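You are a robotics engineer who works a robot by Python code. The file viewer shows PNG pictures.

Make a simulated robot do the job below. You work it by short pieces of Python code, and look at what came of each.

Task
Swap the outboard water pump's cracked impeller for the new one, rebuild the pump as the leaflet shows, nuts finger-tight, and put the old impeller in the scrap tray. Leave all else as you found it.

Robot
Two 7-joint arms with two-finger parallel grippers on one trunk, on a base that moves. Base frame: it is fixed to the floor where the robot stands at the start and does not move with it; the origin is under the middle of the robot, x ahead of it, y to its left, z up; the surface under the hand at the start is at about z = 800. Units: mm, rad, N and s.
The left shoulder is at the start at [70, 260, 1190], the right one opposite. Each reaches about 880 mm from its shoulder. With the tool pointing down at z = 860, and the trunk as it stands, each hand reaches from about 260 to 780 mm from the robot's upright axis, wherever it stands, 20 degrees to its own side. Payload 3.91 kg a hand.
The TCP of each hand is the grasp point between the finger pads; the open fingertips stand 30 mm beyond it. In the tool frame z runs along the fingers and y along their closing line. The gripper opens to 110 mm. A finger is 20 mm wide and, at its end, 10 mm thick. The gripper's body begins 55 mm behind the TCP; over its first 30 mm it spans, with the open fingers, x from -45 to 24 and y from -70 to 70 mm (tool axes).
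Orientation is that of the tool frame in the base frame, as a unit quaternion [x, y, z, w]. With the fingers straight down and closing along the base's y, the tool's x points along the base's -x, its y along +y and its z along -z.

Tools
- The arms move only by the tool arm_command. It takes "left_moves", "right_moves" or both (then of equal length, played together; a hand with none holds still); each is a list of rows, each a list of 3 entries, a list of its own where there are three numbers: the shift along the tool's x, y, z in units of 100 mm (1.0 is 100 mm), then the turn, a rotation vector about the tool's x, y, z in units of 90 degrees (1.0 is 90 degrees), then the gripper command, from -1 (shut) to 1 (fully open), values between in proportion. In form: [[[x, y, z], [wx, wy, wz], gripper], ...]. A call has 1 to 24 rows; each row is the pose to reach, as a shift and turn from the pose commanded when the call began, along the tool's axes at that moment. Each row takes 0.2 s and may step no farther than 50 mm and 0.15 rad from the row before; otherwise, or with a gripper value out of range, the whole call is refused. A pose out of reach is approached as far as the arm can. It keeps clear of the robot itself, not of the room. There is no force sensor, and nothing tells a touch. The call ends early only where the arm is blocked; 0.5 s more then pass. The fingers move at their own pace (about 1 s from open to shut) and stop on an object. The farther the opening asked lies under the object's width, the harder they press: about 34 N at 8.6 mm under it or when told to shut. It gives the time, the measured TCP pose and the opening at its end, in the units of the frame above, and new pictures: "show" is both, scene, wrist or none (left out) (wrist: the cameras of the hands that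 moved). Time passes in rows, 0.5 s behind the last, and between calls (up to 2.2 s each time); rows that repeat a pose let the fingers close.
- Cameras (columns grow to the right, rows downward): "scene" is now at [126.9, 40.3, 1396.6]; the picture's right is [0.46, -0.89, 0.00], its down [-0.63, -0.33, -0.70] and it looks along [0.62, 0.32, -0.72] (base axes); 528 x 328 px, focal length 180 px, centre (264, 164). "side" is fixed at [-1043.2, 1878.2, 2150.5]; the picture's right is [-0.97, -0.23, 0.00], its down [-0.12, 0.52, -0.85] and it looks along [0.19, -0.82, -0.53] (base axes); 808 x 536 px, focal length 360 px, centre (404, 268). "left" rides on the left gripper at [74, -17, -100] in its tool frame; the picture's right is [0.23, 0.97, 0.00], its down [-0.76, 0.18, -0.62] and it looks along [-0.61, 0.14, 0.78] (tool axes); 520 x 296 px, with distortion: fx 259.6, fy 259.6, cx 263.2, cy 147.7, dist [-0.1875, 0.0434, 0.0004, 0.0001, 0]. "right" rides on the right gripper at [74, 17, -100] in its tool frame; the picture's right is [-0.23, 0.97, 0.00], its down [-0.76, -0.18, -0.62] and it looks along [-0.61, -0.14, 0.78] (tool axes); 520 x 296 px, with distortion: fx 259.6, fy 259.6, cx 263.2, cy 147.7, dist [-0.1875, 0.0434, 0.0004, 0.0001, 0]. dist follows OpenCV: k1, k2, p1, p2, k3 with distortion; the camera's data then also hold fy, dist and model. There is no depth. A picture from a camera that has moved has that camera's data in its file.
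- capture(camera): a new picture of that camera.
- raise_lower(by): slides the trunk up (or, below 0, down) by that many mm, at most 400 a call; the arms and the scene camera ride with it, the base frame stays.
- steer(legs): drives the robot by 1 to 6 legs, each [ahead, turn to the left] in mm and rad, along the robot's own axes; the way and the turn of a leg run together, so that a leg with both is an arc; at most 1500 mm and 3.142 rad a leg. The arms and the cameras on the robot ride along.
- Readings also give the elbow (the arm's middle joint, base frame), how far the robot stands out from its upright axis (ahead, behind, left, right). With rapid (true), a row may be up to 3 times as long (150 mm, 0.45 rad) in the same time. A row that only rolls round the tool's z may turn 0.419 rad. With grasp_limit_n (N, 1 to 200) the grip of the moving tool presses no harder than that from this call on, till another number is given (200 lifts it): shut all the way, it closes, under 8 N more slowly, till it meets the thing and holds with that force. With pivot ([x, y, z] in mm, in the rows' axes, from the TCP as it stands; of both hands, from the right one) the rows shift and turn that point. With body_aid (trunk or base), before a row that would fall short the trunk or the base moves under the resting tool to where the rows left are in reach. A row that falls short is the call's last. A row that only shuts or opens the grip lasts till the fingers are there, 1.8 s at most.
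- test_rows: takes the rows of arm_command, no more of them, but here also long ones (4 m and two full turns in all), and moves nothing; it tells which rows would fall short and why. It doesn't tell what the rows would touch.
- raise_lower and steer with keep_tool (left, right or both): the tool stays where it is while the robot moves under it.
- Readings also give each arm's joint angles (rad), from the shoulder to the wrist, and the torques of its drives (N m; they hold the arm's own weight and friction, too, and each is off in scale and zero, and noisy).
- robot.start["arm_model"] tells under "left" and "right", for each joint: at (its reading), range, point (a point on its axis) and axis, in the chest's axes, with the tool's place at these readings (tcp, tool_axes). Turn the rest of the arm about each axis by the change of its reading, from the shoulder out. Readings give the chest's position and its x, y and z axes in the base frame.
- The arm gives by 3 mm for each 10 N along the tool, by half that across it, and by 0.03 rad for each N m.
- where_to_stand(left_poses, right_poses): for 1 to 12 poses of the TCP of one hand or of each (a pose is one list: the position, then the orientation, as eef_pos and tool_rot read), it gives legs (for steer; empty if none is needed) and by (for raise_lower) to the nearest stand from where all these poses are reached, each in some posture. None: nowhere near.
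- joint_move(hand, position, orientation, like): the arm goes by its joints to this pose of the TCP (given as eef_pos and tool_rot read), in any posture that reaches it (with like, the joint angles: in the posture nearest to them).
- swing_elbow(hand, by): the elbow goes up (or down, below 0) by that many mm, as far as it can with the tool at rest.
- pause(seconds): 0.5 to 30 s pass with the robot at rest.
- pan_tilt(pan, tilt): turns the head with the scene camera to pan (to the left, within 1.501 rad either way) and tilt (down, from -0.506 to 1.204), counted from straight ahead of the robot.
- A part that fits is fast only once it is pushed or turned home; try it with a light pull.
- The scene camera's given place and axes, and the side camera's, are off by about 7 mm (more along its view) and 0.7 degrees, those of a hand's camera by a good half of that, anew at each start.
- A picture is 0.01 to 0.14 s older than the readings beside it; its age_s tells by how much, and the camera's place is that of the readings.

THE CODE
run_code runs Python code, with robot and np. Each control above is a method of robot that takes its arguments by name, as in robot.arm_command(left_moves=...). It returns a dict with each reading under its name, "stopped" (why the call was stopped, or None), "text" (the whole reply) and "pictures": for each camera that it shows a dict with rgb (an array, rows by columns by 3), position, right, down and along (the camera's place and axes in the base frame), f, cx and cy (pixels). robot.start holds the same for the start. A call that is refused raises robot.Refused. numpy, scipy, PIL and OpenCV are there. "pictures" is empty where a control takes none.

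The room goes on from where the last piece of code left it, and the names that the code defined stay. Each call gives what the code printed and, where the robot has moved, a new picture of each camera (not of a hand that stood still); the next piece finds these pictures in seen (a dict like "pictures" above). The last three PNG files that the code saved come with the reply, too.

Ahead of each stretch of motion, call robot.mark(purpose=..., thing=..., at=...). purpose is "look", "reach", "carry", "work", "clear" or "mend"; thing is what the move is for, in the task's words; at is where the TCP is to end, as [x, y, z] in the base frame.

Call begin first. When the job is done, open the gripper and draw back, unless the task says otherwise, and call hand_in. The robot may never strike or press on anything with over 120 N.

Request:
begin()

```text
The code runs in /workdir/runs/start0.
t: 0.0
left_eef_pos: [419.7, 415.6, 1079.4]
left_tool_rot: [0.0, 1.0, 0.001, 0.0]
left_grip_width: 109.9
left_joint angles: [-0.522, 2.244, 0.606, 2.107, -1.23, 0.468, 2.56]
left_joint torques: [11.62, 10.27, 6.62, -3.62, 0.22, 0.33, -0.05]
left_elbow: [215.3, 545.0, 1396.0]
right_eef_pos: [315.0, 33.4, 1077.6]
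right_tool_rot: [0.0, 1.0, 0.0, 0.001]
right_grip_width: 110.1
right_joint angles: [1.995, -0.103, -1.389, 2.098, -1.459, 0.429, -2.447]
right_joint torques: [16.33, 3.27, 7.03, -2.48, 0.02, -0.22, 0.22]
right_elbow: [408.6, -190.8, 1350.8]
trunk travel left (down, up): [-700.0, 240.0]
robot x, y, heading: [0.3, -5.1, 0.004]
stands out: [490.0, 284.0, 629.0, 323.0]
chest position: [0.3, 0.5, 1190.4]
chest axes: [[1.0, 0.0, -0.0001], [0.0, 1.0, -0.0002], [0.0001, 0.0002, 1.0]]
head pan, tilt: [0.48, 0.798]
at 0 s; pictures: scene, right, left, side
```

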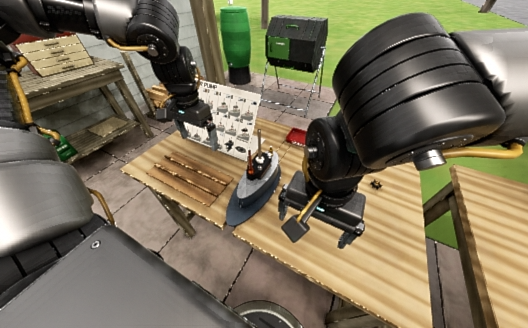

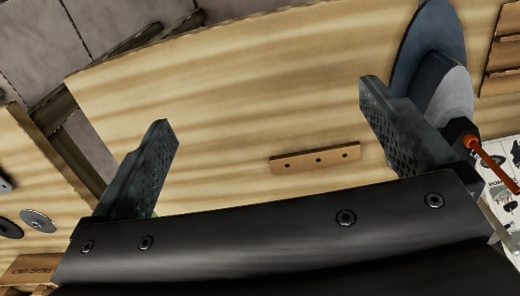

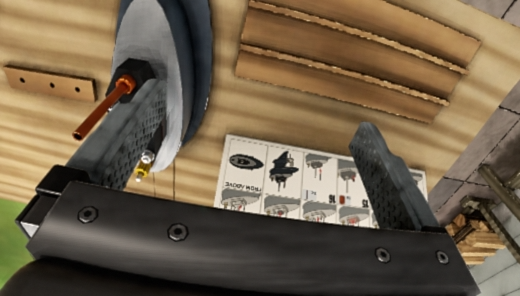

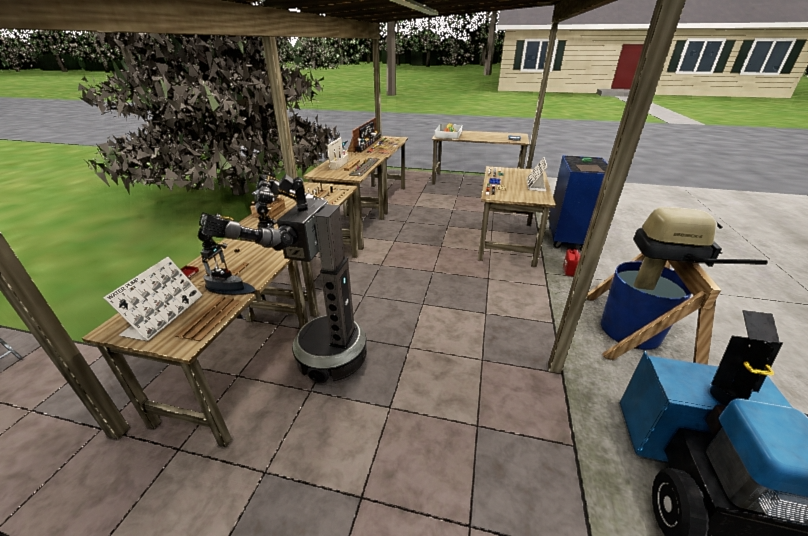

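```python
import cv2, os
from PIL import Image
print(robot.start.keys())
print(robot.start['arm_model'])
def save(rgb,name,s=3,crop=None):
    im=Image.fromarray(np.asarray(rgb).astype(np.uint8))
    if crop: im=im.crop(crop)
    im=im.resize((int(im.width*s),int(im.height*s)),Image.LANCZOS); im.save(name)
P=robot.start['pictures']
for k,v in P.items():
    print(k,{a:b for a,b in v.items() if a!='rgb'})
save(P['scene']['rgb'],'a.png',6,(130,60,400,260))
save(P['left']['rgb'],'b.png',3)
save(P['right']['rgb'],'c.png',3)
```

```text
dict_keys(['stopped', 'text', 't', 'left_eef_pos', 'left_tool_rot', 'left_grip_width', 'left_joint angles', 'left_joint torques', 'left_elbow', 'right_eef_pos', 'right_tool_rot', 'right_grip_width', 'right_joint angles', 'right_joint torques', 'right_elbow', 'trunk travel left (down, up)', 'robot x, y, heading', 'stands out', 'chest position', 'chest axes', 'head pan, tilt', 'pictures', 'arm_model'])
{'left': {'at': [-0.52203, 2.2438, 0.60493, 2.10696, -1.23098, 0.46862, 2.55953], 'range': [[-1.15192, 2.96706], [-0.40143, 2.56563], [-2.56563, 2.56563], [0.03491, 2.51327], [-1.46608, 1.46608], [-2.00713, 2.00713], [-3.00197, 3.00197]], 'point': [[69.8, 187.5, 0.1], [69.8, 259.9, 0.1], [105.1, 348.6, 61.5], [216.4, 544.7, 203.9], [389.1, 396.6, 148.9], [418.4, 415.9, 79.8], [418.4, 415.9, 24.8]], 'axis': [[0.0, -1.0, -0.0002], [0.8669, 0.0001, -0.4985], [-0.3107, -0.7819, -0.5405], [0.1724, 0.5129, -0.841], [-0.7446, -0.4911, -0.4521], [-0.5505, 0.8348, 0.0], [-0.0004, -0.0003, 1.0]], 'slides': [False, False, False, False, False, False, False], 'tcp': [418.5, 415.9, -110.2], 'tool_axes': [[-1.0, -0.001, -0.0004], [-0.001, 1.0, 0.0003], [0.0004, 0.0003, -1.0]]}, 'right': {'at': [1.99561, -0.10385, -1.38928, 2.09823, -1.45997, 0.42883, -2.4473],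 'range': [[-1.15192, 2.96706], [-0.40143, 2.56563], [-2.56563, 2.56563], [0.03491, 2.51327], [-1.46608, 1.46608], [-2.00713, 2.00713], [-3.00197, 3.00197]], 'point': [[69.8, -188.1, 0.0], [69.8, -260.4, 0.0], [172.7, -248.7, 46.6], [407.5, -190.9, 159.0], [289.8, 11.2, 148.6], [314.6, 31.9, 78.1], [314.6, 31.9, 23.1]], 'axis': [[0.0, -1.0, -0.0002], [0.4122, 0.0002, -0.9111], [0.9062, 0.1035, 0.41], [-0.3884, -0.1797, 0.9038], [0.6989, 0.5818, 0.416], [-0.6399, 0.7685, 0.0002], [0.0001, 0.0003, -1.0]], 'slides': [False, False, False, False, False, False, False], 'tcp': [314.6, 31.9, -111.9], 'tool_axes': [[-1.0, 0.0, -0.0001], [0.0, 1.0, 0.0003], [0.0001, 0.0003, -1.0]]}}
scene {'position': array([ 126.9,   40.3, 1396.6]), 'right': array([ 4.616e-01, -8.871e-01,  1.000e-04]), 'down': array([-0.6345, -0.3303, -0.6988]), 'along': array([ 0.6199,  0.3224, -0.7154]), 'f': 179.7, 'cx': 264.0, 'cy': 164.0, 'age_s': 0.036}
right {'position': array([ 241.7,   48.9, 1177.5]), 'right': array([ 0.2267,  0.9739, -0.0019]), 'down': array([ 0.7622, -0.1762,  0.6229]), 'along': array([ 0.6064, -0.1426, -0.7824]), 'f': 259.6, 'cx': 263.2, 'cy': 147.7, 'fy': 259.6, 'dist': array([-1.875e-01,  4.340e-02,  4.000e-04,  1.000e-04,  0.000e+00]), 'model': 'radial', 'age_s': 0.035}
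left {'position': array([ 344.2,  398.9, 1179.7]), 'right': array([-2.275e-01,  9.738e-01,  3.000e-04]), 'down': array([0.7622, 0.1779, 0.6224]), 'along': array([ 0.606 ,  0.1419, -0.7827]), 'f': 259.6, 'cx': 263.2, 'cy': 147.7, 'fy': 259.6, 'dist': array([-1.875e-01,  4.340e-02,  4.000e-04,  1.000e-04,  0.000e+00]), 'model': 'radial', 'age_s': 0.022}
side {'position': array([-1043.2,  1878.2,  2150.5]), 'right': array([-0.9731, -0.2303,  0.    ]), 'down': array([-0.1225,  0.5178, -0.8467]), 'along': array([ 0.1949, -0.8239, -0.5321]), 'f': 359.6, 'cx': 404.0, 'cy': 268.0, 'age_s': 0.027}
at 0 s; pictures: a.png, b.png, c.png
```

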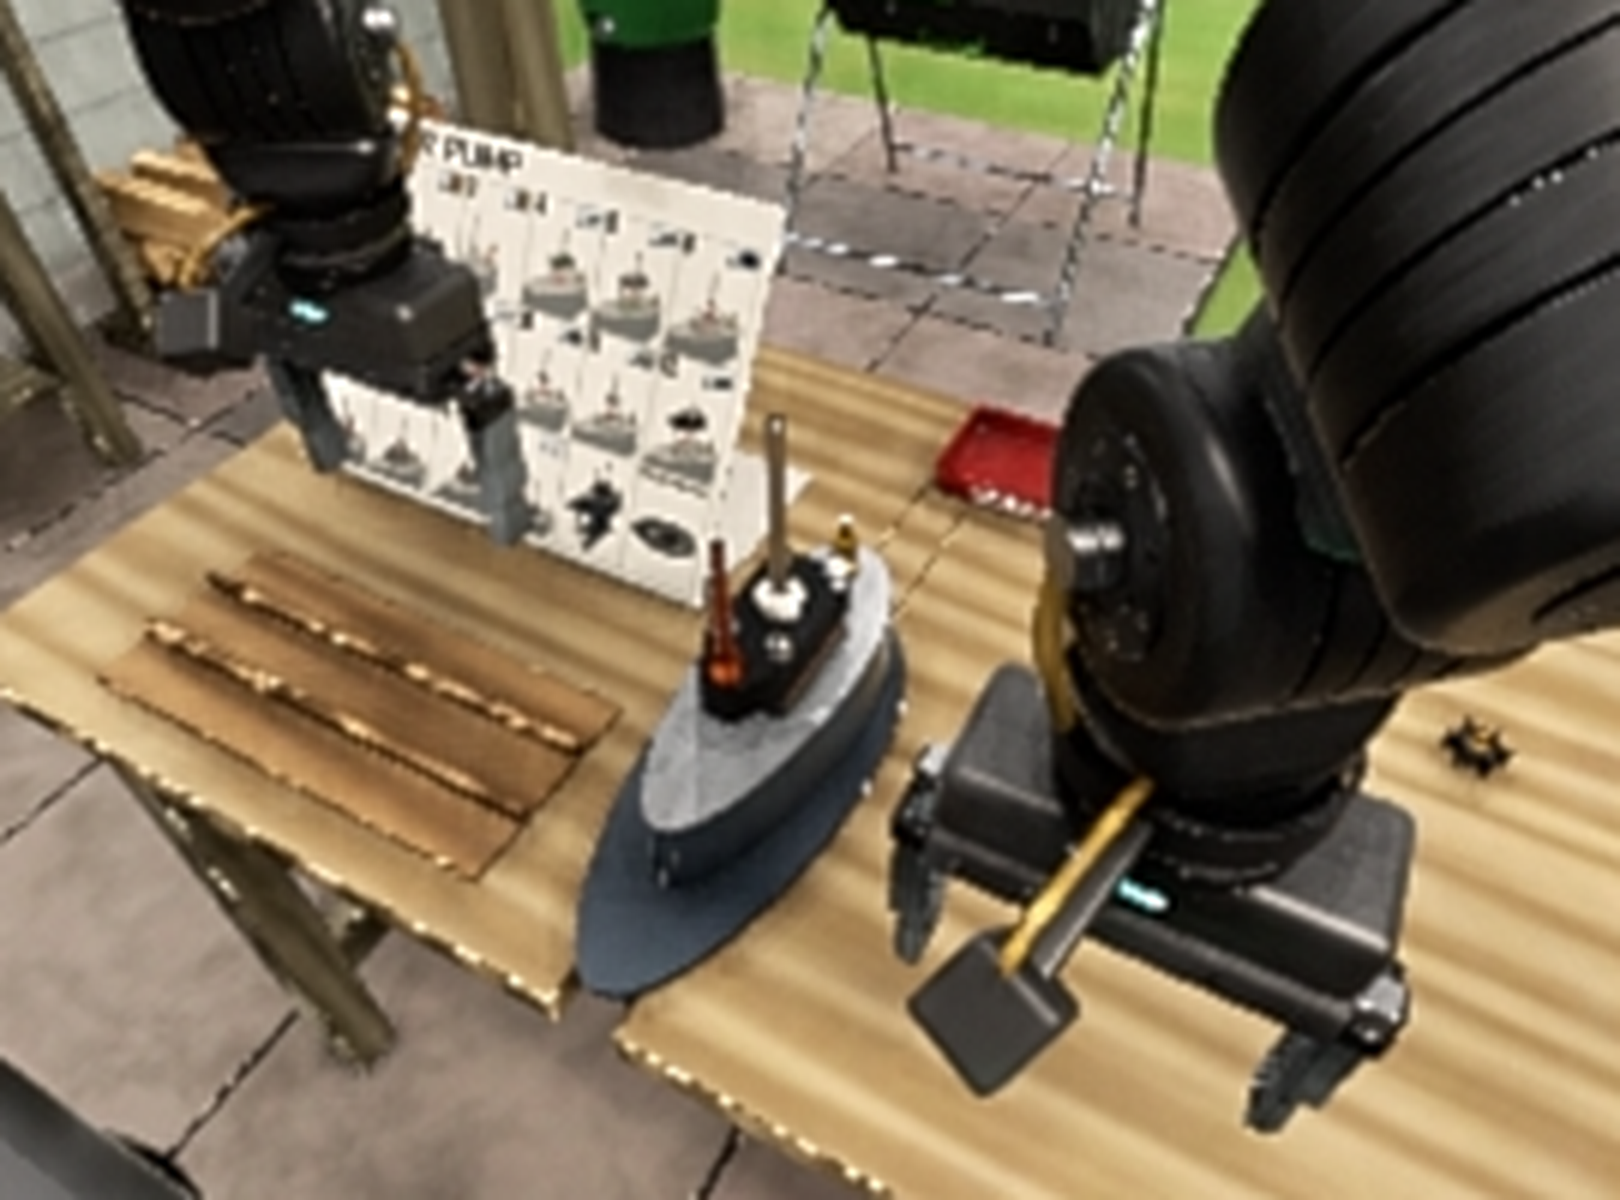

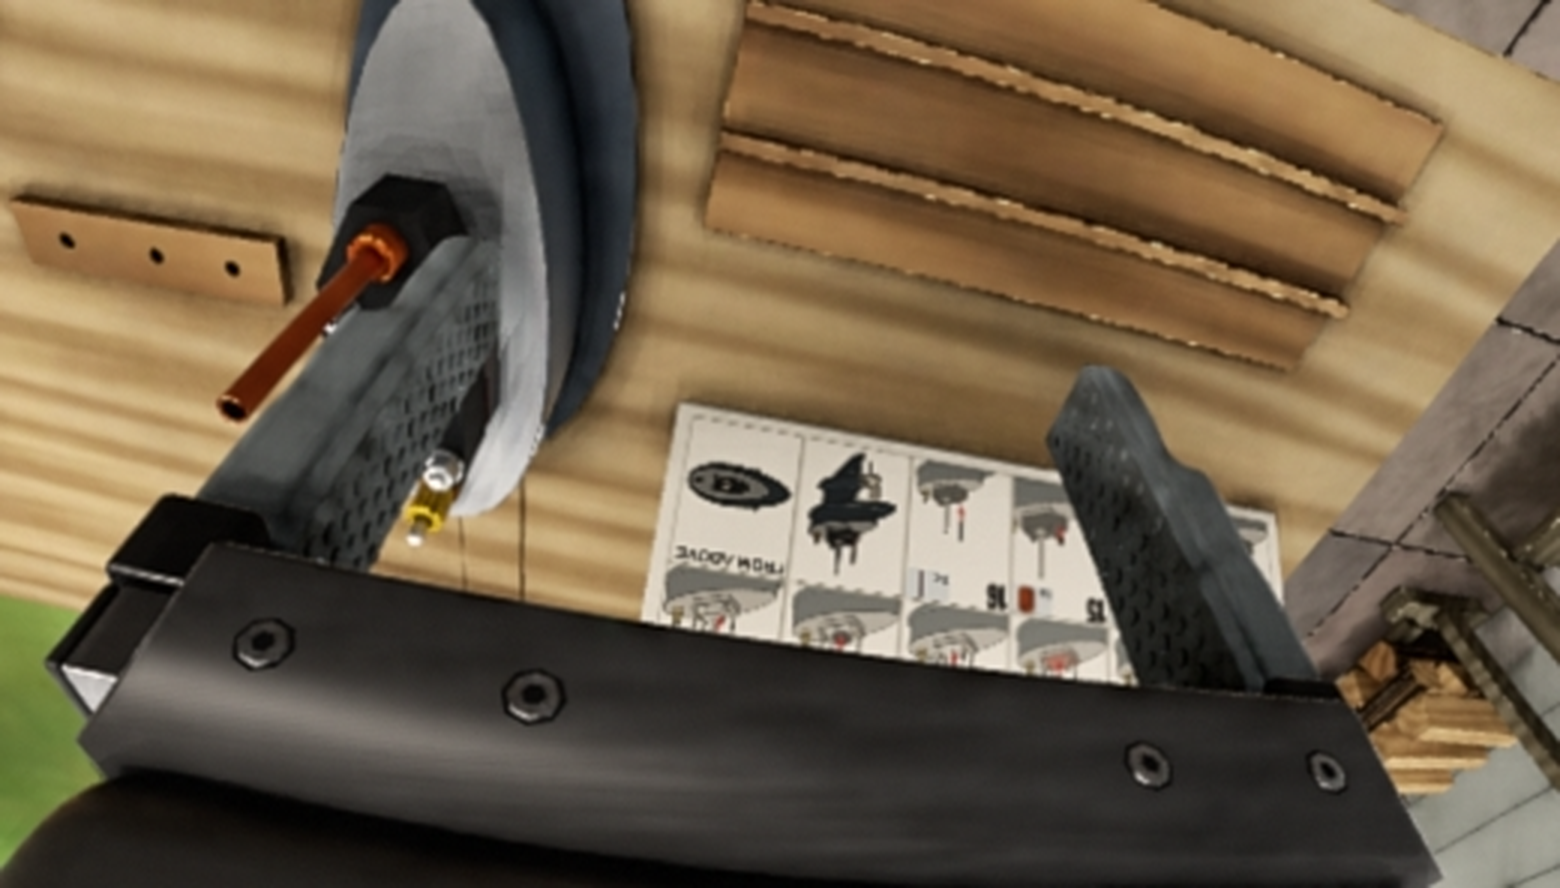

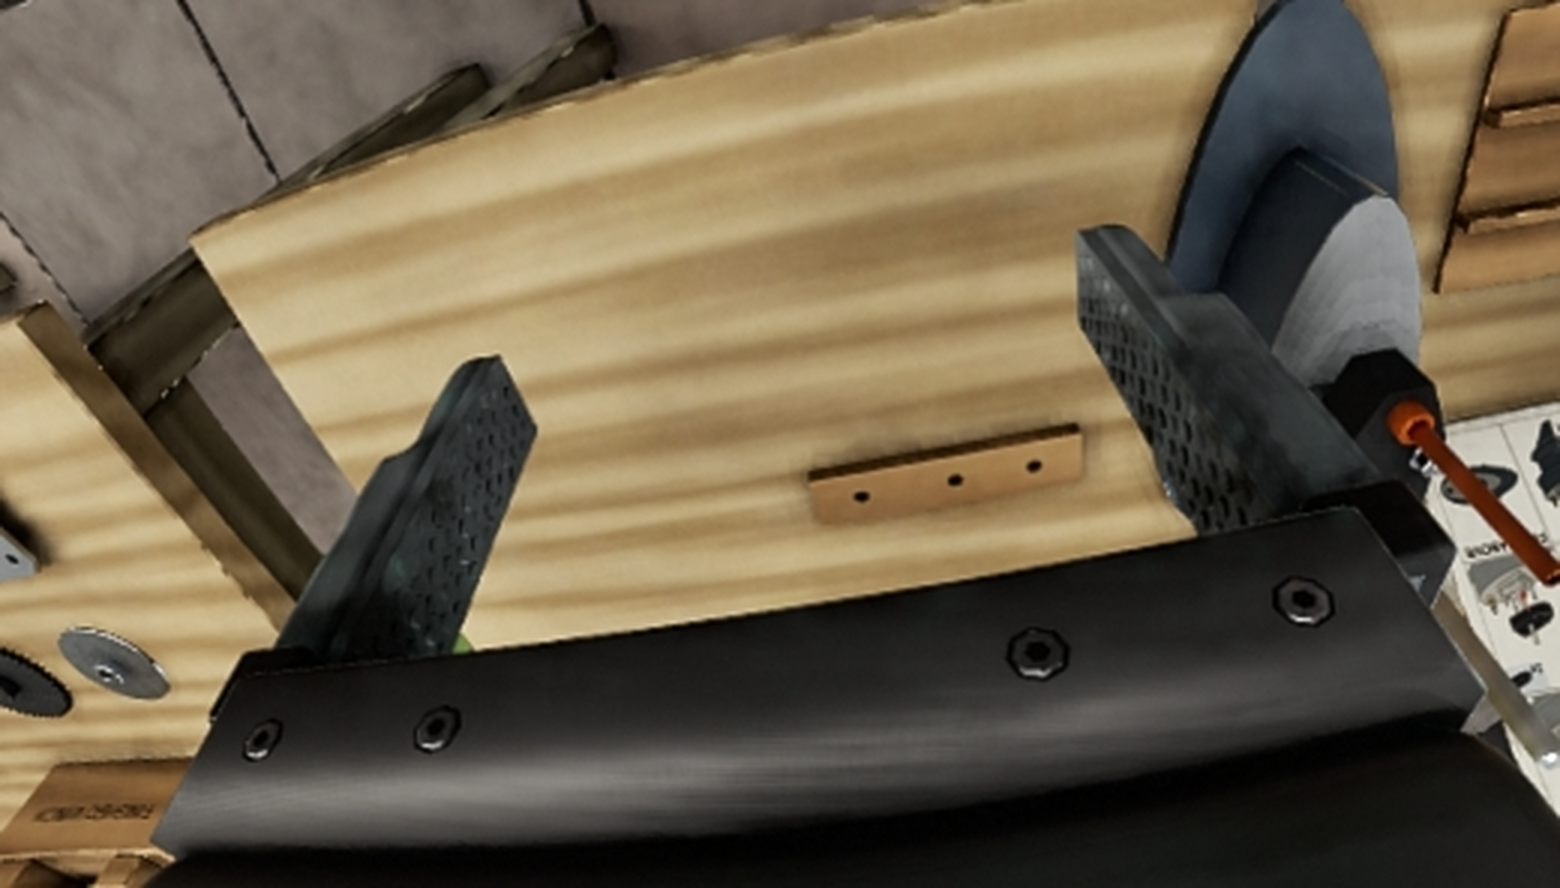

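```python
from scipy.spatial.transform import Rotation as Rot, Slerp
np.set_printoptions(precision=2,suppress=True,linewidth=160)
def camR(c): 
    M=np.array([c['right'],c['down'],c['along']],float).T
    U,_,Vt=np.linalg.svd(M); return U@Vt
def Kd(c):
    K=np.array([[c['f'],0,c['cx']],[0,c.get('fy',c['f']),c['cy']],[0,0,1.]])
    d=np.array(c.get('dist',np.zeros(5)),float); return K,d
def ray(c,uv):
    K,d=Kd(c)
    p=cv2.undistortPointsIter(np.array([[uv]],float),K,d,None,None,(3,100,1e-9))[0,0]
    v=camR(c)@np.array([p[0],p[1],1.]); return np.array(c['position'],float),v/np.linalg.norm(v)
def onz(c,uv,z):
    o,v=ray(c,uv); return o+v*(z-o[2])/v[2]
def proj(c,X):
    K,d=Kd(c); X=np.atleast_2d(np.array(X,float))
    Y=(X-np.array(c['position']))@camR(c)
    p,_=cv2.projectPoints(Y,np.zeros(3),np.zeros(3),K,d); p=p[:,0]
    return p if len(p)>1 else p[0]
def tri(*obs):
    A=np.zeros((3,3));b=np.zeros(3);rs=[]
    for c,uv in obs:
        o,v=ray(c,uv);M=np.eye(3)-np.outer(v,v);A+=M;b+=M@o;rs.append((o,M))
    X=np.linalg.solve(A,b); return X,[round(float(np.linalg.norm(M@(X-o))),2) for o,M in rs]
S,L,R=P['scene'],P['left'],P['right']
sc=lambda u,v:(130+u/6,60+v/6)
h=lambda u,v:(u/3,v/3)
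print('tube top',tri((S,sc(717,545)),(L,h(232,407)),(R,h(1553,573))))
print('tube base',tri((S,sc(722,668)),(L,h(375,255)),(R,h(1412,423))))
print('shaft top',tri((S,sc(777,422)),(R,h(1553,757))))
print('yellow',tri((S,sc(846,522)),(L,h(415,540))))
print('nut far',tri((S,sc(840,570)),(L,h(442,470))))
for a,b in [((232,268),(1033,466)),((156,255),(955,480)),((67,240),(861,496))]:
    print('hole',tri((L,h(*a)),(R,h(*b))))
print('board corner',tri((S,sc(620,712)),(L,h(706,226)),(R,h(1438,292))))
print('board',[onz(S,sc(*p),805) for p in [(620,712),(475,878),(100,682),(262,552)]])
print('board',[onz(L,h(*p),805) for p in [(706,226),(1445,125),(1295,368)]])
print('leaflet BR',tri((S,sc(700,605)),(L,h(680,404))))
print('leaflet BL',onz(L,h(1277,512),802))
print('impeller new',onz(S,sc(1478,748),815))
print('tray',[onz(S,sc(*p),815) for p in [(935,475),(978,408),(1055,515)]])
SD=P['side']
save(SD['rgb'],'a.png',6,(80,170,340,400))
save(S['rgb'],'b.png',3)
```

```text
tube top (array([ 482.74,  277.42, 1024.36]), [2.81, 2.94, 1.56])
tube base (array([482.56, 278.34, 930.82]), [4.64, 3.09, 1.83])
shaft top (array([ 534.95,  269.34, 1067.93]), [0.88, 0.88])
yellow (array([646.85, 277.35, 916.98]), [2.99, 2.99])
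nut far (array([638.9 , 277.51, 875.41]), [0.69, 0.69])
hole (array([579.61, 127.21, 808.82]), [0.31, 0.31])
hole (array([579.05,  77.15, 809.49]), [0.41, 0.41])
hole (array([579.09,  16.6 , 809.25]), [0.38, 0.38])
board corner (array([508.92, 391.87, 796.98]), [4.1, 1.25, 3.07])
board [array([501.7 , 382.57, 805.  ]), array([348.46, 386.73, 805.  ]), array([350.32, 734.7 , 805.  ]), array([507.5 , 739.53, 805.  ])]
board [array([506.16, 393.05, 805.  ]), array([344.67, 756.66, 805.  ]), array([505.09, 758.29, 805.  ])]
leaflet BR (array([631.23, 396.55, 791.13]), [0.64, 0.64])
leaflet BL [618.27 827.4  802.  ]
impeller new [ 737.63 -157.12  815.  ]
tray [array([844.7 , 284.97, 815.  ]), array([957.35, 288.42, 815.  ]), array([840.97, 175.02, 815.  ])]
at 0 s; pictures: a.png, b.png
```

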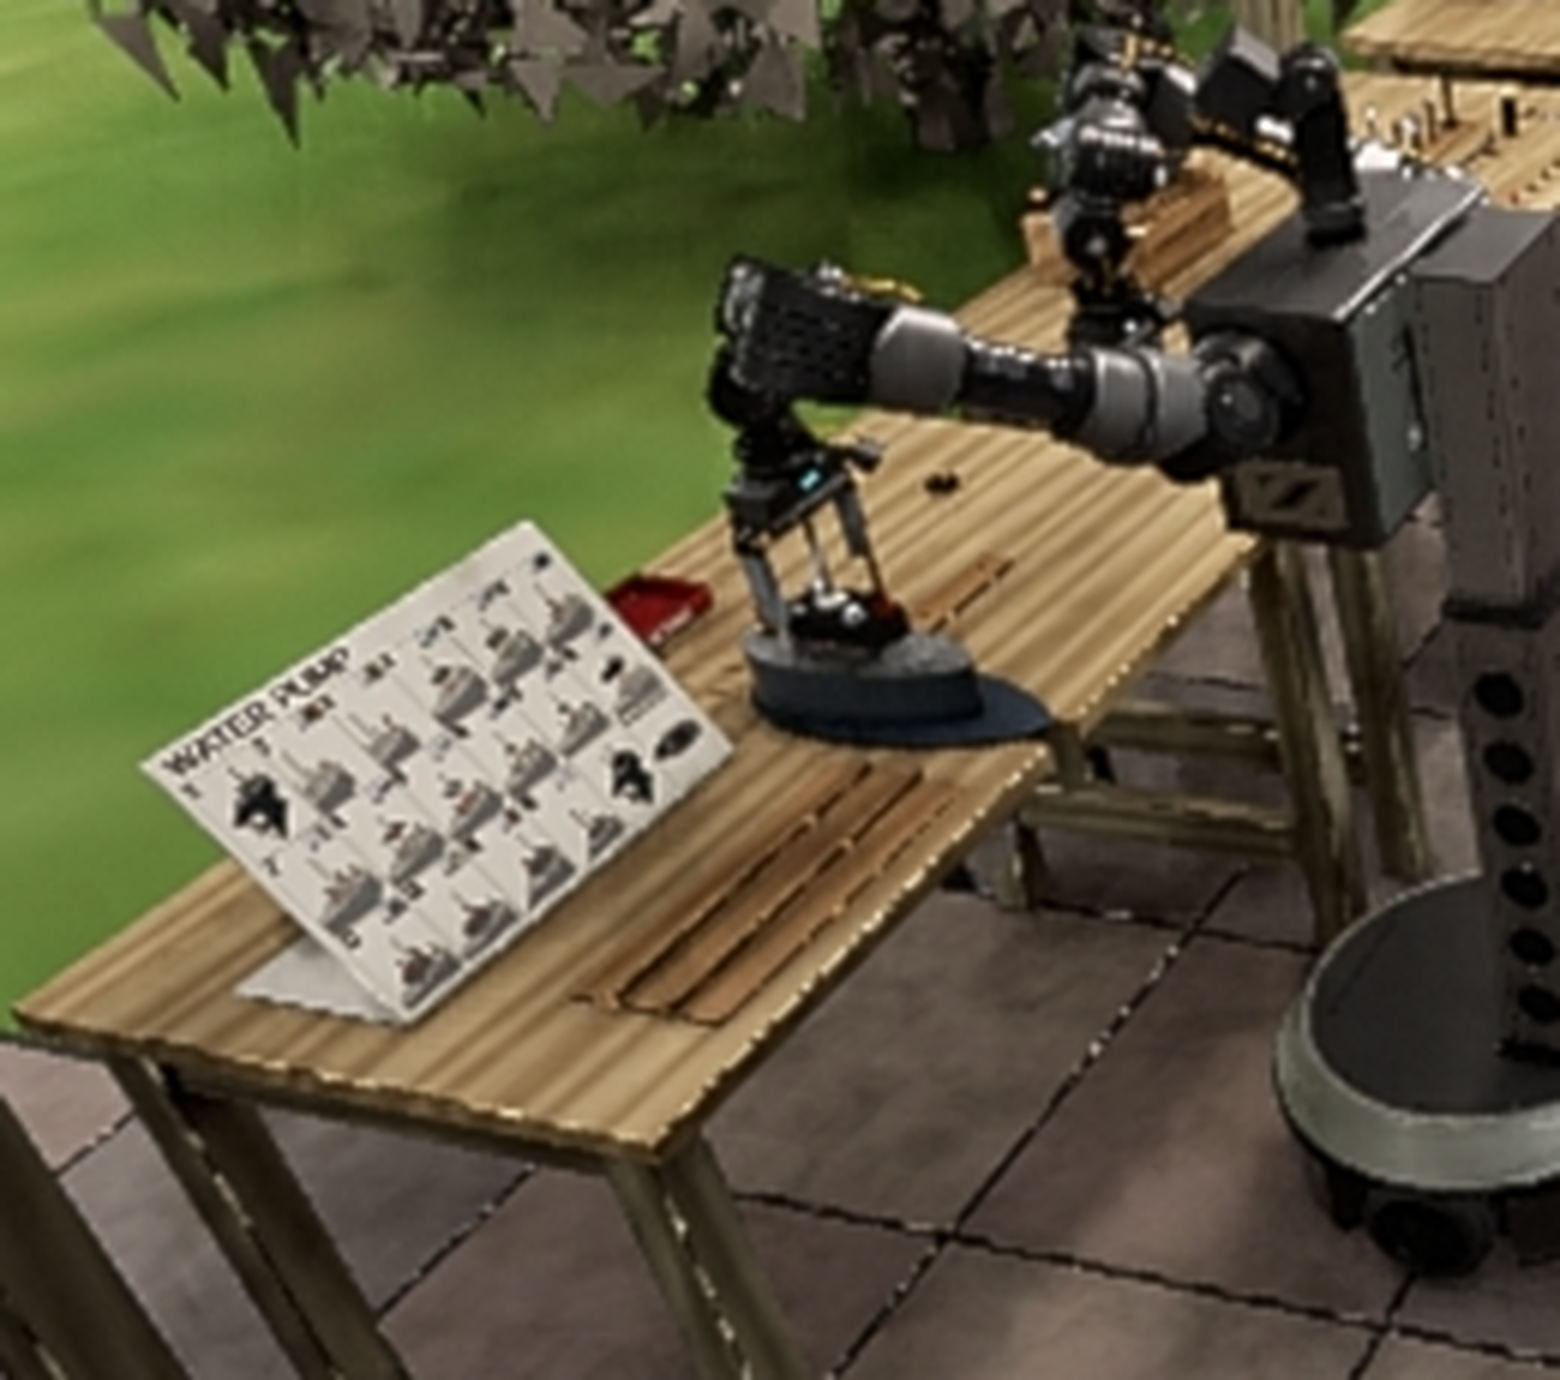

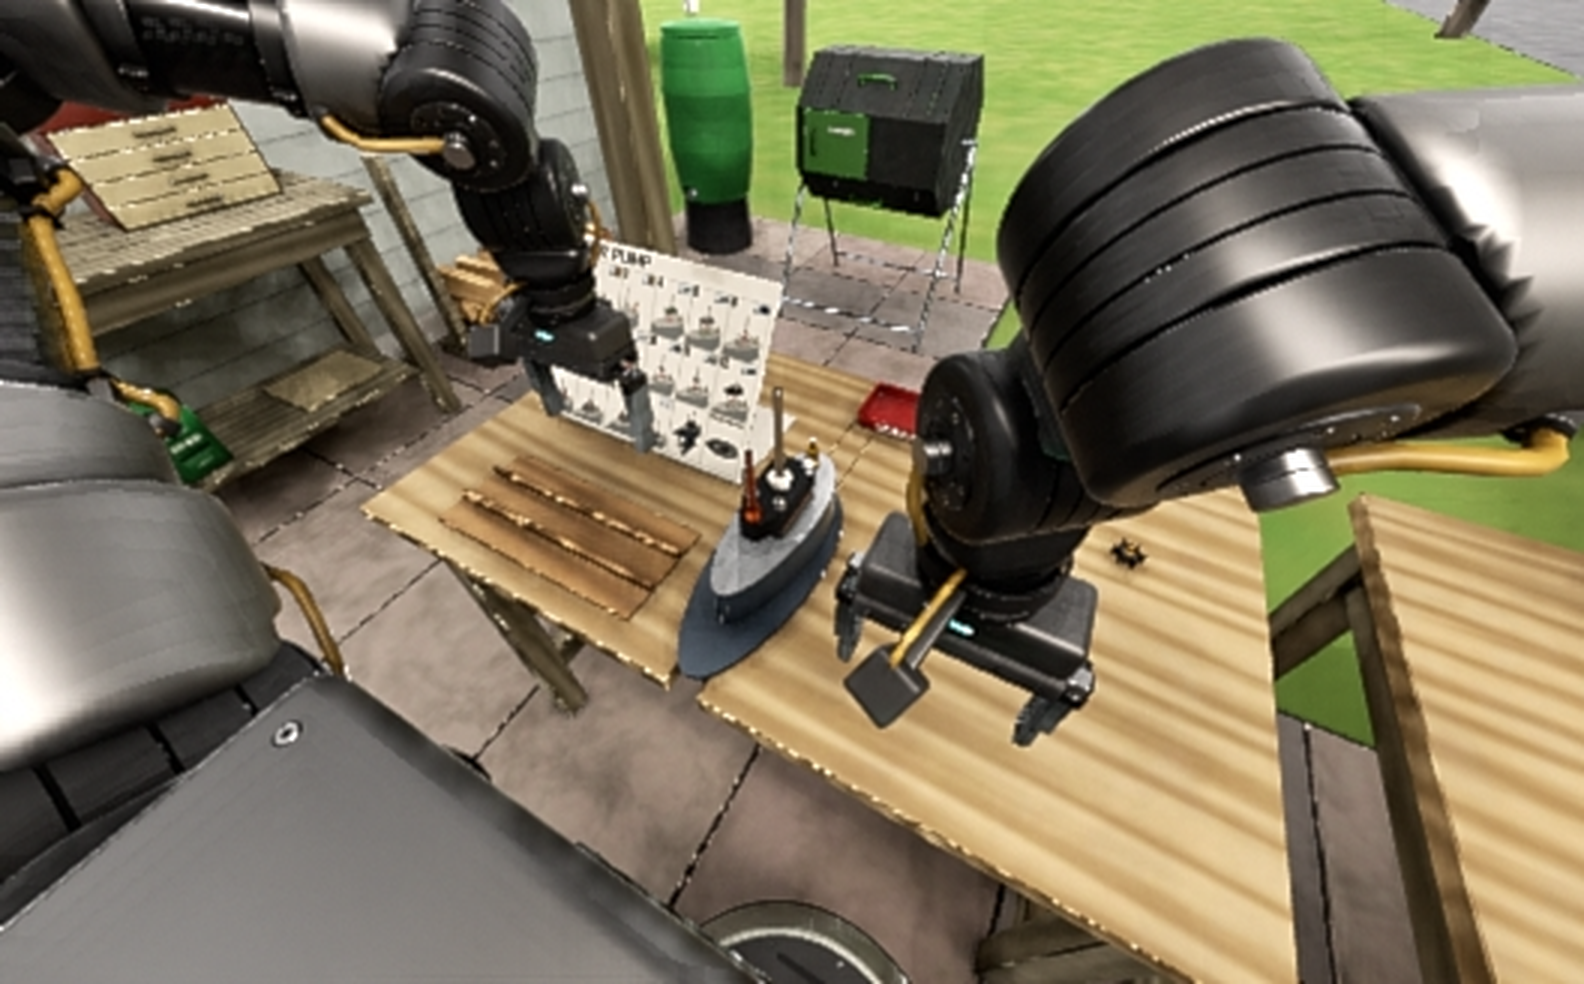

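```python
sd=lambda u,v:(80+u/6,170+v/6)
TR=tri((S,sc(785,208)),(SD,sd(525,520)));TL=tri((S,sc(385,112)),(SD,sd(140,767)));BR=tri((S,sc(700,605)),(SD,sd(735,748)),(L,h(680,404)));BL=tri((L,h(1277,512)),(SD,sd(400,1025)))
print(TR,TL,BR,BL,sep='\n')
print('imp',tri((S,sc(1478,748)),(SD,sd(942,485))))
state={k:v for k,v in robot.start.items() if k!='pictures'}
cmd={hd:[np.array(state[hd+'_eef_pos'],float),Rot.from_quat(state[hd+'_tool_rot'])] for hd in('left','right')}
grip={'left':1.0,'right':1.0}
DOWN=Rot.from_quat([0,1,0,0])
def ori(yaw=0,pitch=0,roll=0):
    # yaw about base z; pitch>0 tips the fingers ahead (to -x of tool); degrees
    return Rot.from_euler('z',yaw,degrees=True)*Rot.from_euler('y',-pitch,degrees=True)*Rot.from_euler('x',roll,degrees=True)*DOWN
def gw(w): return float(np.clip(w/55.-1,-1,1))
def torows(hd,poses):
    p0,r0=cmd[hd];out=[]
    for p,r,g in poses:
        out.append([list(map(float,r0.inv().apply(np.array(p)-p0)/100)),list(map(float,(r0.inv()*r).as_rotvec()/(np.pi/2))),float(g)])
    return out
def seg(a,b,step=40,rstep=0.13,n=None):
    (p0,r0,g0),(p1,r1,g1)=a,b
    p0=np.array(p0,float);p1=np.array(p1,float)
    rv=(r0.inv()*r1).as_rotvec()
    if n is None: n=max(1,int(np.ceil(np.linalg.norm(p1-p0)/step)),int(np.ceil(np.linalg.norm(rv)/rstep)))
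    return [(p0+(p1-p0)*i/n,r0*Rot.from_rotvec(rv*i/n),g0+(g1-g0)*i/n) for i in range(1,n+1)]
def path(hd,wps,start=None):
    # wps: dicts p,r,w(width),step,n
    cur=start or (cmd[hd][0],cmd[hd][1],grip[hd]);out=[]
    for w in wps:
        nx=(np.array(w.get('p',cur[0]),float),w.get('r',cur[1]),gw(w['w']) if 'w' in w else cur[2])
        out+=seg(cur,nx,w.get('step',40),w.get('rstep',0.13),w.get('n'));cur=nx
    return out
pics={};log=[]
def upd(r):
    global state
    state={k:v for k,v in r.items() if k!='pictures'}
    for k,v in r['pictures'].items():
        v=dict(v)
        if k in('left','right'):
            v['tp']=np.array(r[k+'_eef_pos'],float);v['tr']=Rot.from_quat(r[k+'_tool_rot'])
        pics[k]=v
    log.append(state);return r
def meas(hd): return np.array(state[hd+'_eef_pos'],float),Rot.from_quat(state[hd+'_tool_rot'])
def rep(hd):
    p,r=meas(hd)
    print(hd,'t',state['t'],'pos',p,'err',p-cmd[hd][0],'rerr(deg)',np.degrees((r*cmd[hd][1].inv()).as_rotvec()),'w',state[hd+'_grip_width'],'q',np.array(state[hd+'_joint angles']),'tau',np.array(state[hd+'_joint torques']),'stopped',state['stopped'])
def run(left=None,right=None,show='wrist',quiet=False,**kw):
    d={k:list(v) for k,v in(('left',left),('right',right)) if v}
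    n=max(len(v) for v in d.values())
    for k in d: d[k]+= [d[k][-1]]*(n-len(d[k]))
    nch=int(np.ceil(n/24));sz=int(np.ceil(n/nch))
    for i in range(0,n,sz):
        a={k+'_moves':torows(k,v[i:i+sz]) for k,v in d.items()}
        r=upd(robot.arm_command(show=show if i+sz>=n else 'none',**a,**kw))
        for k,v in d.items():
            p,ro,g=v[i:i+sz][-1];cmd[k]=[np.array(p,float),ro];grip[k]=g
        if r['stopped']:
            print('STOPPED',r['text'])
            for k in d: rep(k);cmd[k]=list(meas(k))
            return r
    if not quiet:
        for k in d: rep(k)
    return r
def test(hd,poses):
    r=robot.test_rows(**{hd+'_moves':torows(hd,poses)});return r['text']
def cap(c):
    r=robot.capture(camera=c)
    v=dict(r['pictures'][c])
    if c in('left','right'):
        v['tp'],v['tr']=meas(c)
    pics[c]=v;return v
CAMT={'left':(np.array([74,-17,-100.]),np.array([[0.23,0.97,0],[-0.76,0.18,-0.62],[-0.61,0.14,0.78]])),'right':(np.array([74,17,-100.]),np.array([[-0.23,0.97,0],[-0.76,-0.18,-0.62],[-0.61,-0.14,0.78]]))}
for hd in('left','right'):
    c=P[hd];p,r=cmd[hd]
    CAMT[hd]=(r.inv().apply(c['position']-p),r.inv().apply(np.array([c['right'],c['down'],c['along']])))
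print(CAMT)
def vcam(hd,p,r):
    t,A=CAMT[hd];B=r.apply(A);c=dict(P[hd]);c.update(position=np.array(p)+r.apply(t),right=B[0],down=B[1],along=B[2]);return c
```

```text
(array([ 769.64,  390.14, 1060.19]), [1.72, 1.72])
(array([ 801.4 ,  792.15, 1042.84]), [4.44, 4.44])
(array([619.41, 391.69, 802.79]), [3.33, 5.18, 5.4])
(array([612.68, 819.8 , 807.59]), [1.29, 1.29])
imp (array([ 753.82, -162.78,  798.14]), [1.06, 1.06])
{'left': (array([  75.5 ,  -16.5 , -100.33]), array([[ 0.23,  0.97,  0.  ],
       [-0.76,  0.18, -0.62],
       [-0.61,  0.14,  0.78]])), 'right': (array([  73.1 ,   15.5 , -100.05]), array([[-0.23,  0.97,  0.  ],
       [-0.76, -0.18, -0.62],
       [-0.6 , -0.14,  0.78]]))}
at 0 s; pictures: none, as the robot has not moved
```

```python
LB=np.array([620,392,802.]);LU=np.array([0.503,0,0.864]);LN=np.array([-0.864,0,0.503])
def campose(hd,cpos,along,right):
    t,A=CAMT[hd];along=np.array(along,float);along/=np.linalg.norm(along)
    right=np.array(right,float);right-=along*(right@along);right/=np.linalg.norm(right)
    B=np.array([right,np.cross(along,right),along])
    r,_=Rot.align_vectors(B,A);return np.array(cpos)-r.apply(t),r
def leafpose(y,s,d):
    Q=LB+LU*s;Q[1]=y
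    return campose('left',Q+LN*d,-LN,[0,1,0])
p1,r1=leafpose(605,280,225);print(p1,r1.as_matrix())
ps=path('left',[dict(p=p1,r=r1,w=0)])
print(test('left',ps))
robot.mark(purpose='look',thing='leaflet',at=list(map(float,p1)))
run(left=ps,show='both')
def rect(c,name,s=3.5,y=(380,835),sr=(-5,305)):
    ys=np.arange(y[1],y[0],-1/s);ss=np.arange(sr[1],sr[0],-1/s)
    Y,Sg=np.meshgrid(ys,ss)
    X=LB[None,None]+Sg[...,None]*LU;X[...,1]=Y
    Yc=(X-np.array(c['position']))@camR(c);K,d=Kd(c)
    x=Yc[...,0]/Yc[...,2];yy=Yc[...,1]/Yc[...,2];r2=x*x+yy*yy;k=1+d[0]*r2+d[1]*r2*r2
    im=cv2.remap(np.asarray(c['rgb']),(x*k*K[0,0]+K[0,2]).astype(np.float32),(yy*k*K[1,1]+K[1,2]).astype(np.float32),cv2.INTER_LANCZOS4)
    Image.fromarray(im).save(name)
leaf1=pics['left'];rect(leaf1,'a.png')
```

```text
[ 674.91  604.05 1091.74] [[-0.91  0.21  0.36]
 [ 0.23  0.97  0.  ]
 [-0.35  0.08 -0.93]]
every row is in reach
left t 2.1 pos [ 676.7  606.  1090.2] err [ 1.79  1.95 -1.54] rerr(deg) [-0.2   0.46  0.13] w 0.2 q [-1.03  2.48  0.41  0.75 -0.79  0.81  1.7 ] tau [21.25  6.77  3.66 -6.08  0.87  0.24 -0.08] stopped None
at 2 s; pictures: scene, left, side, a.png
```

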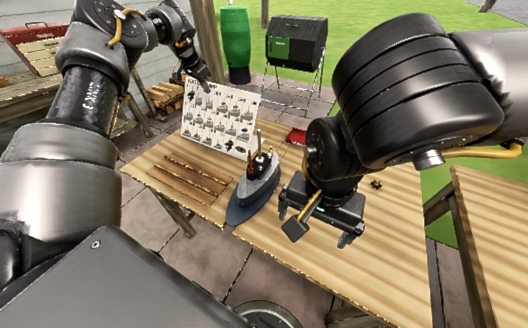

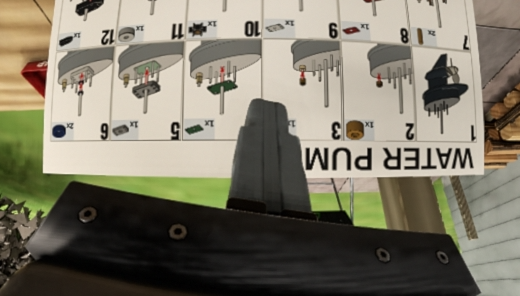

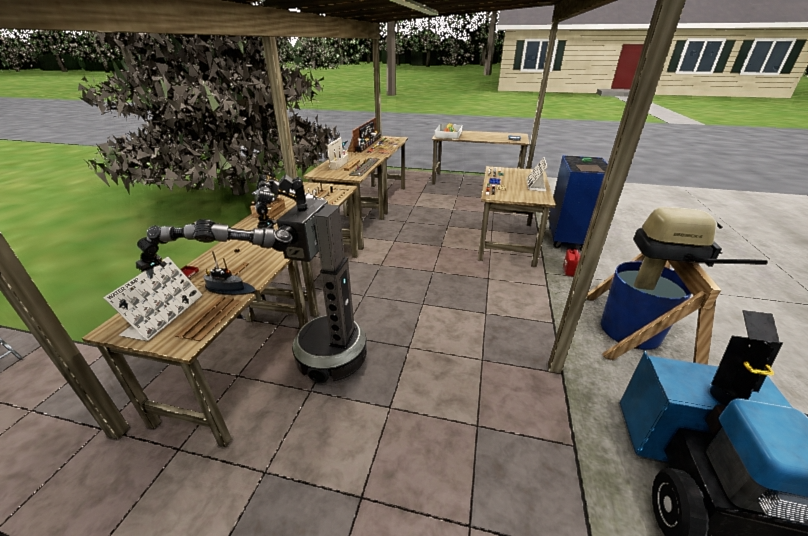

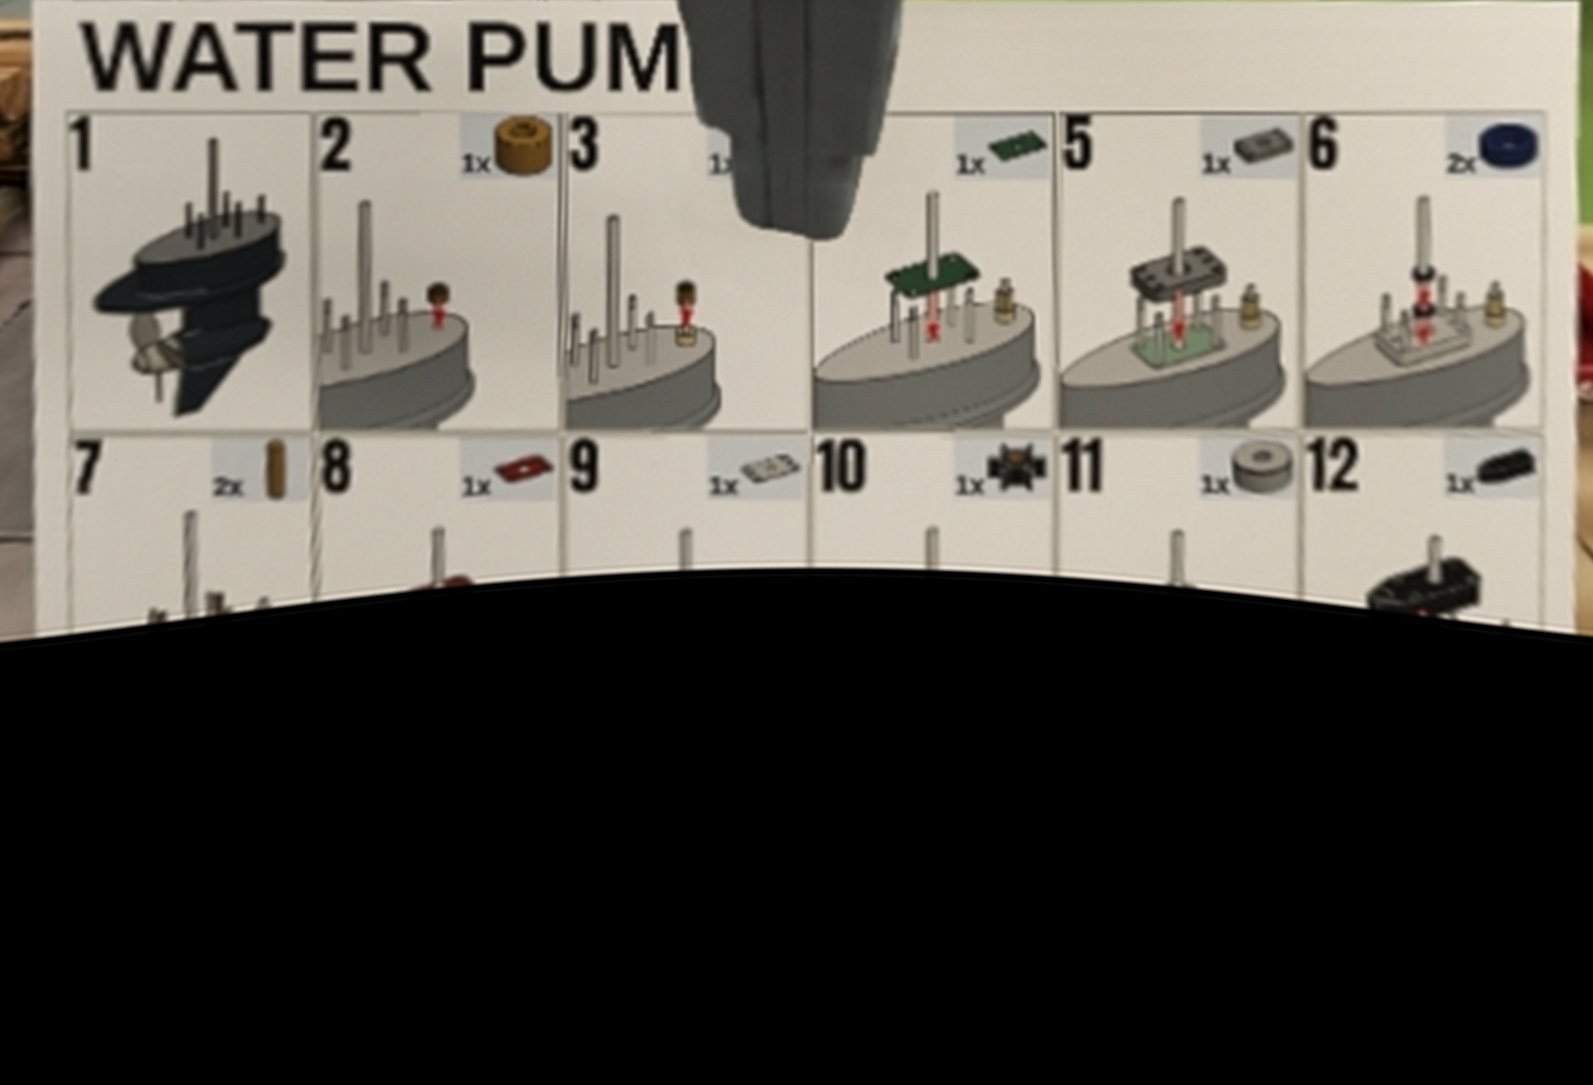

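```python
p2,r2=leafpose(590,205,195);p3,r3=leafpose(590,120,195)
print(test('left',path('left',[dict(p=p2,r=r2),dict(p=p3,r=r3)])))
robot.mark(purpose='look',thing='leaflet',at=list(map(float,p3)))
run(left=path('left',[dict(p=p2,r=r2)]));leaf2=pics['left']
run(left=path('left',[dict(p=p3,r=r3)]));leaf3=pics['left']
rect(leaf2,'a.png',4.4,(385,830),(75,215));rect(leaf3,'b.png',4.4,(385,830),(-5,125))
```

```text
every row is in reach
left t 3.5 pos [ 661.9  589.8 1011.6] err [-1.21  0.75 -0.25] rerr(deg) [-0.1   0.22  0.04] w 0.2 q [-1.07  2.37  0.53  1.01 -0.74  0.53  1.77] tau [20.4   6.75  4.9  -5.33  0.8   0.23 -0.09] stopped None
left t 4.5 pos [618.1 590.5 938.2] err [-2.25  1.45 -0.21] rerr(deg) [-0.1   0.22  0.04] w 0.2 q [-1.11  2.22  0.55  1.24 -0.66  0.32  1.79] tau [17.46  7.19  6.13 -4.34  0.96  0.24 -0.08] stopped None
at 5 s; pictures: scene, left, side, a.png, b.png
```

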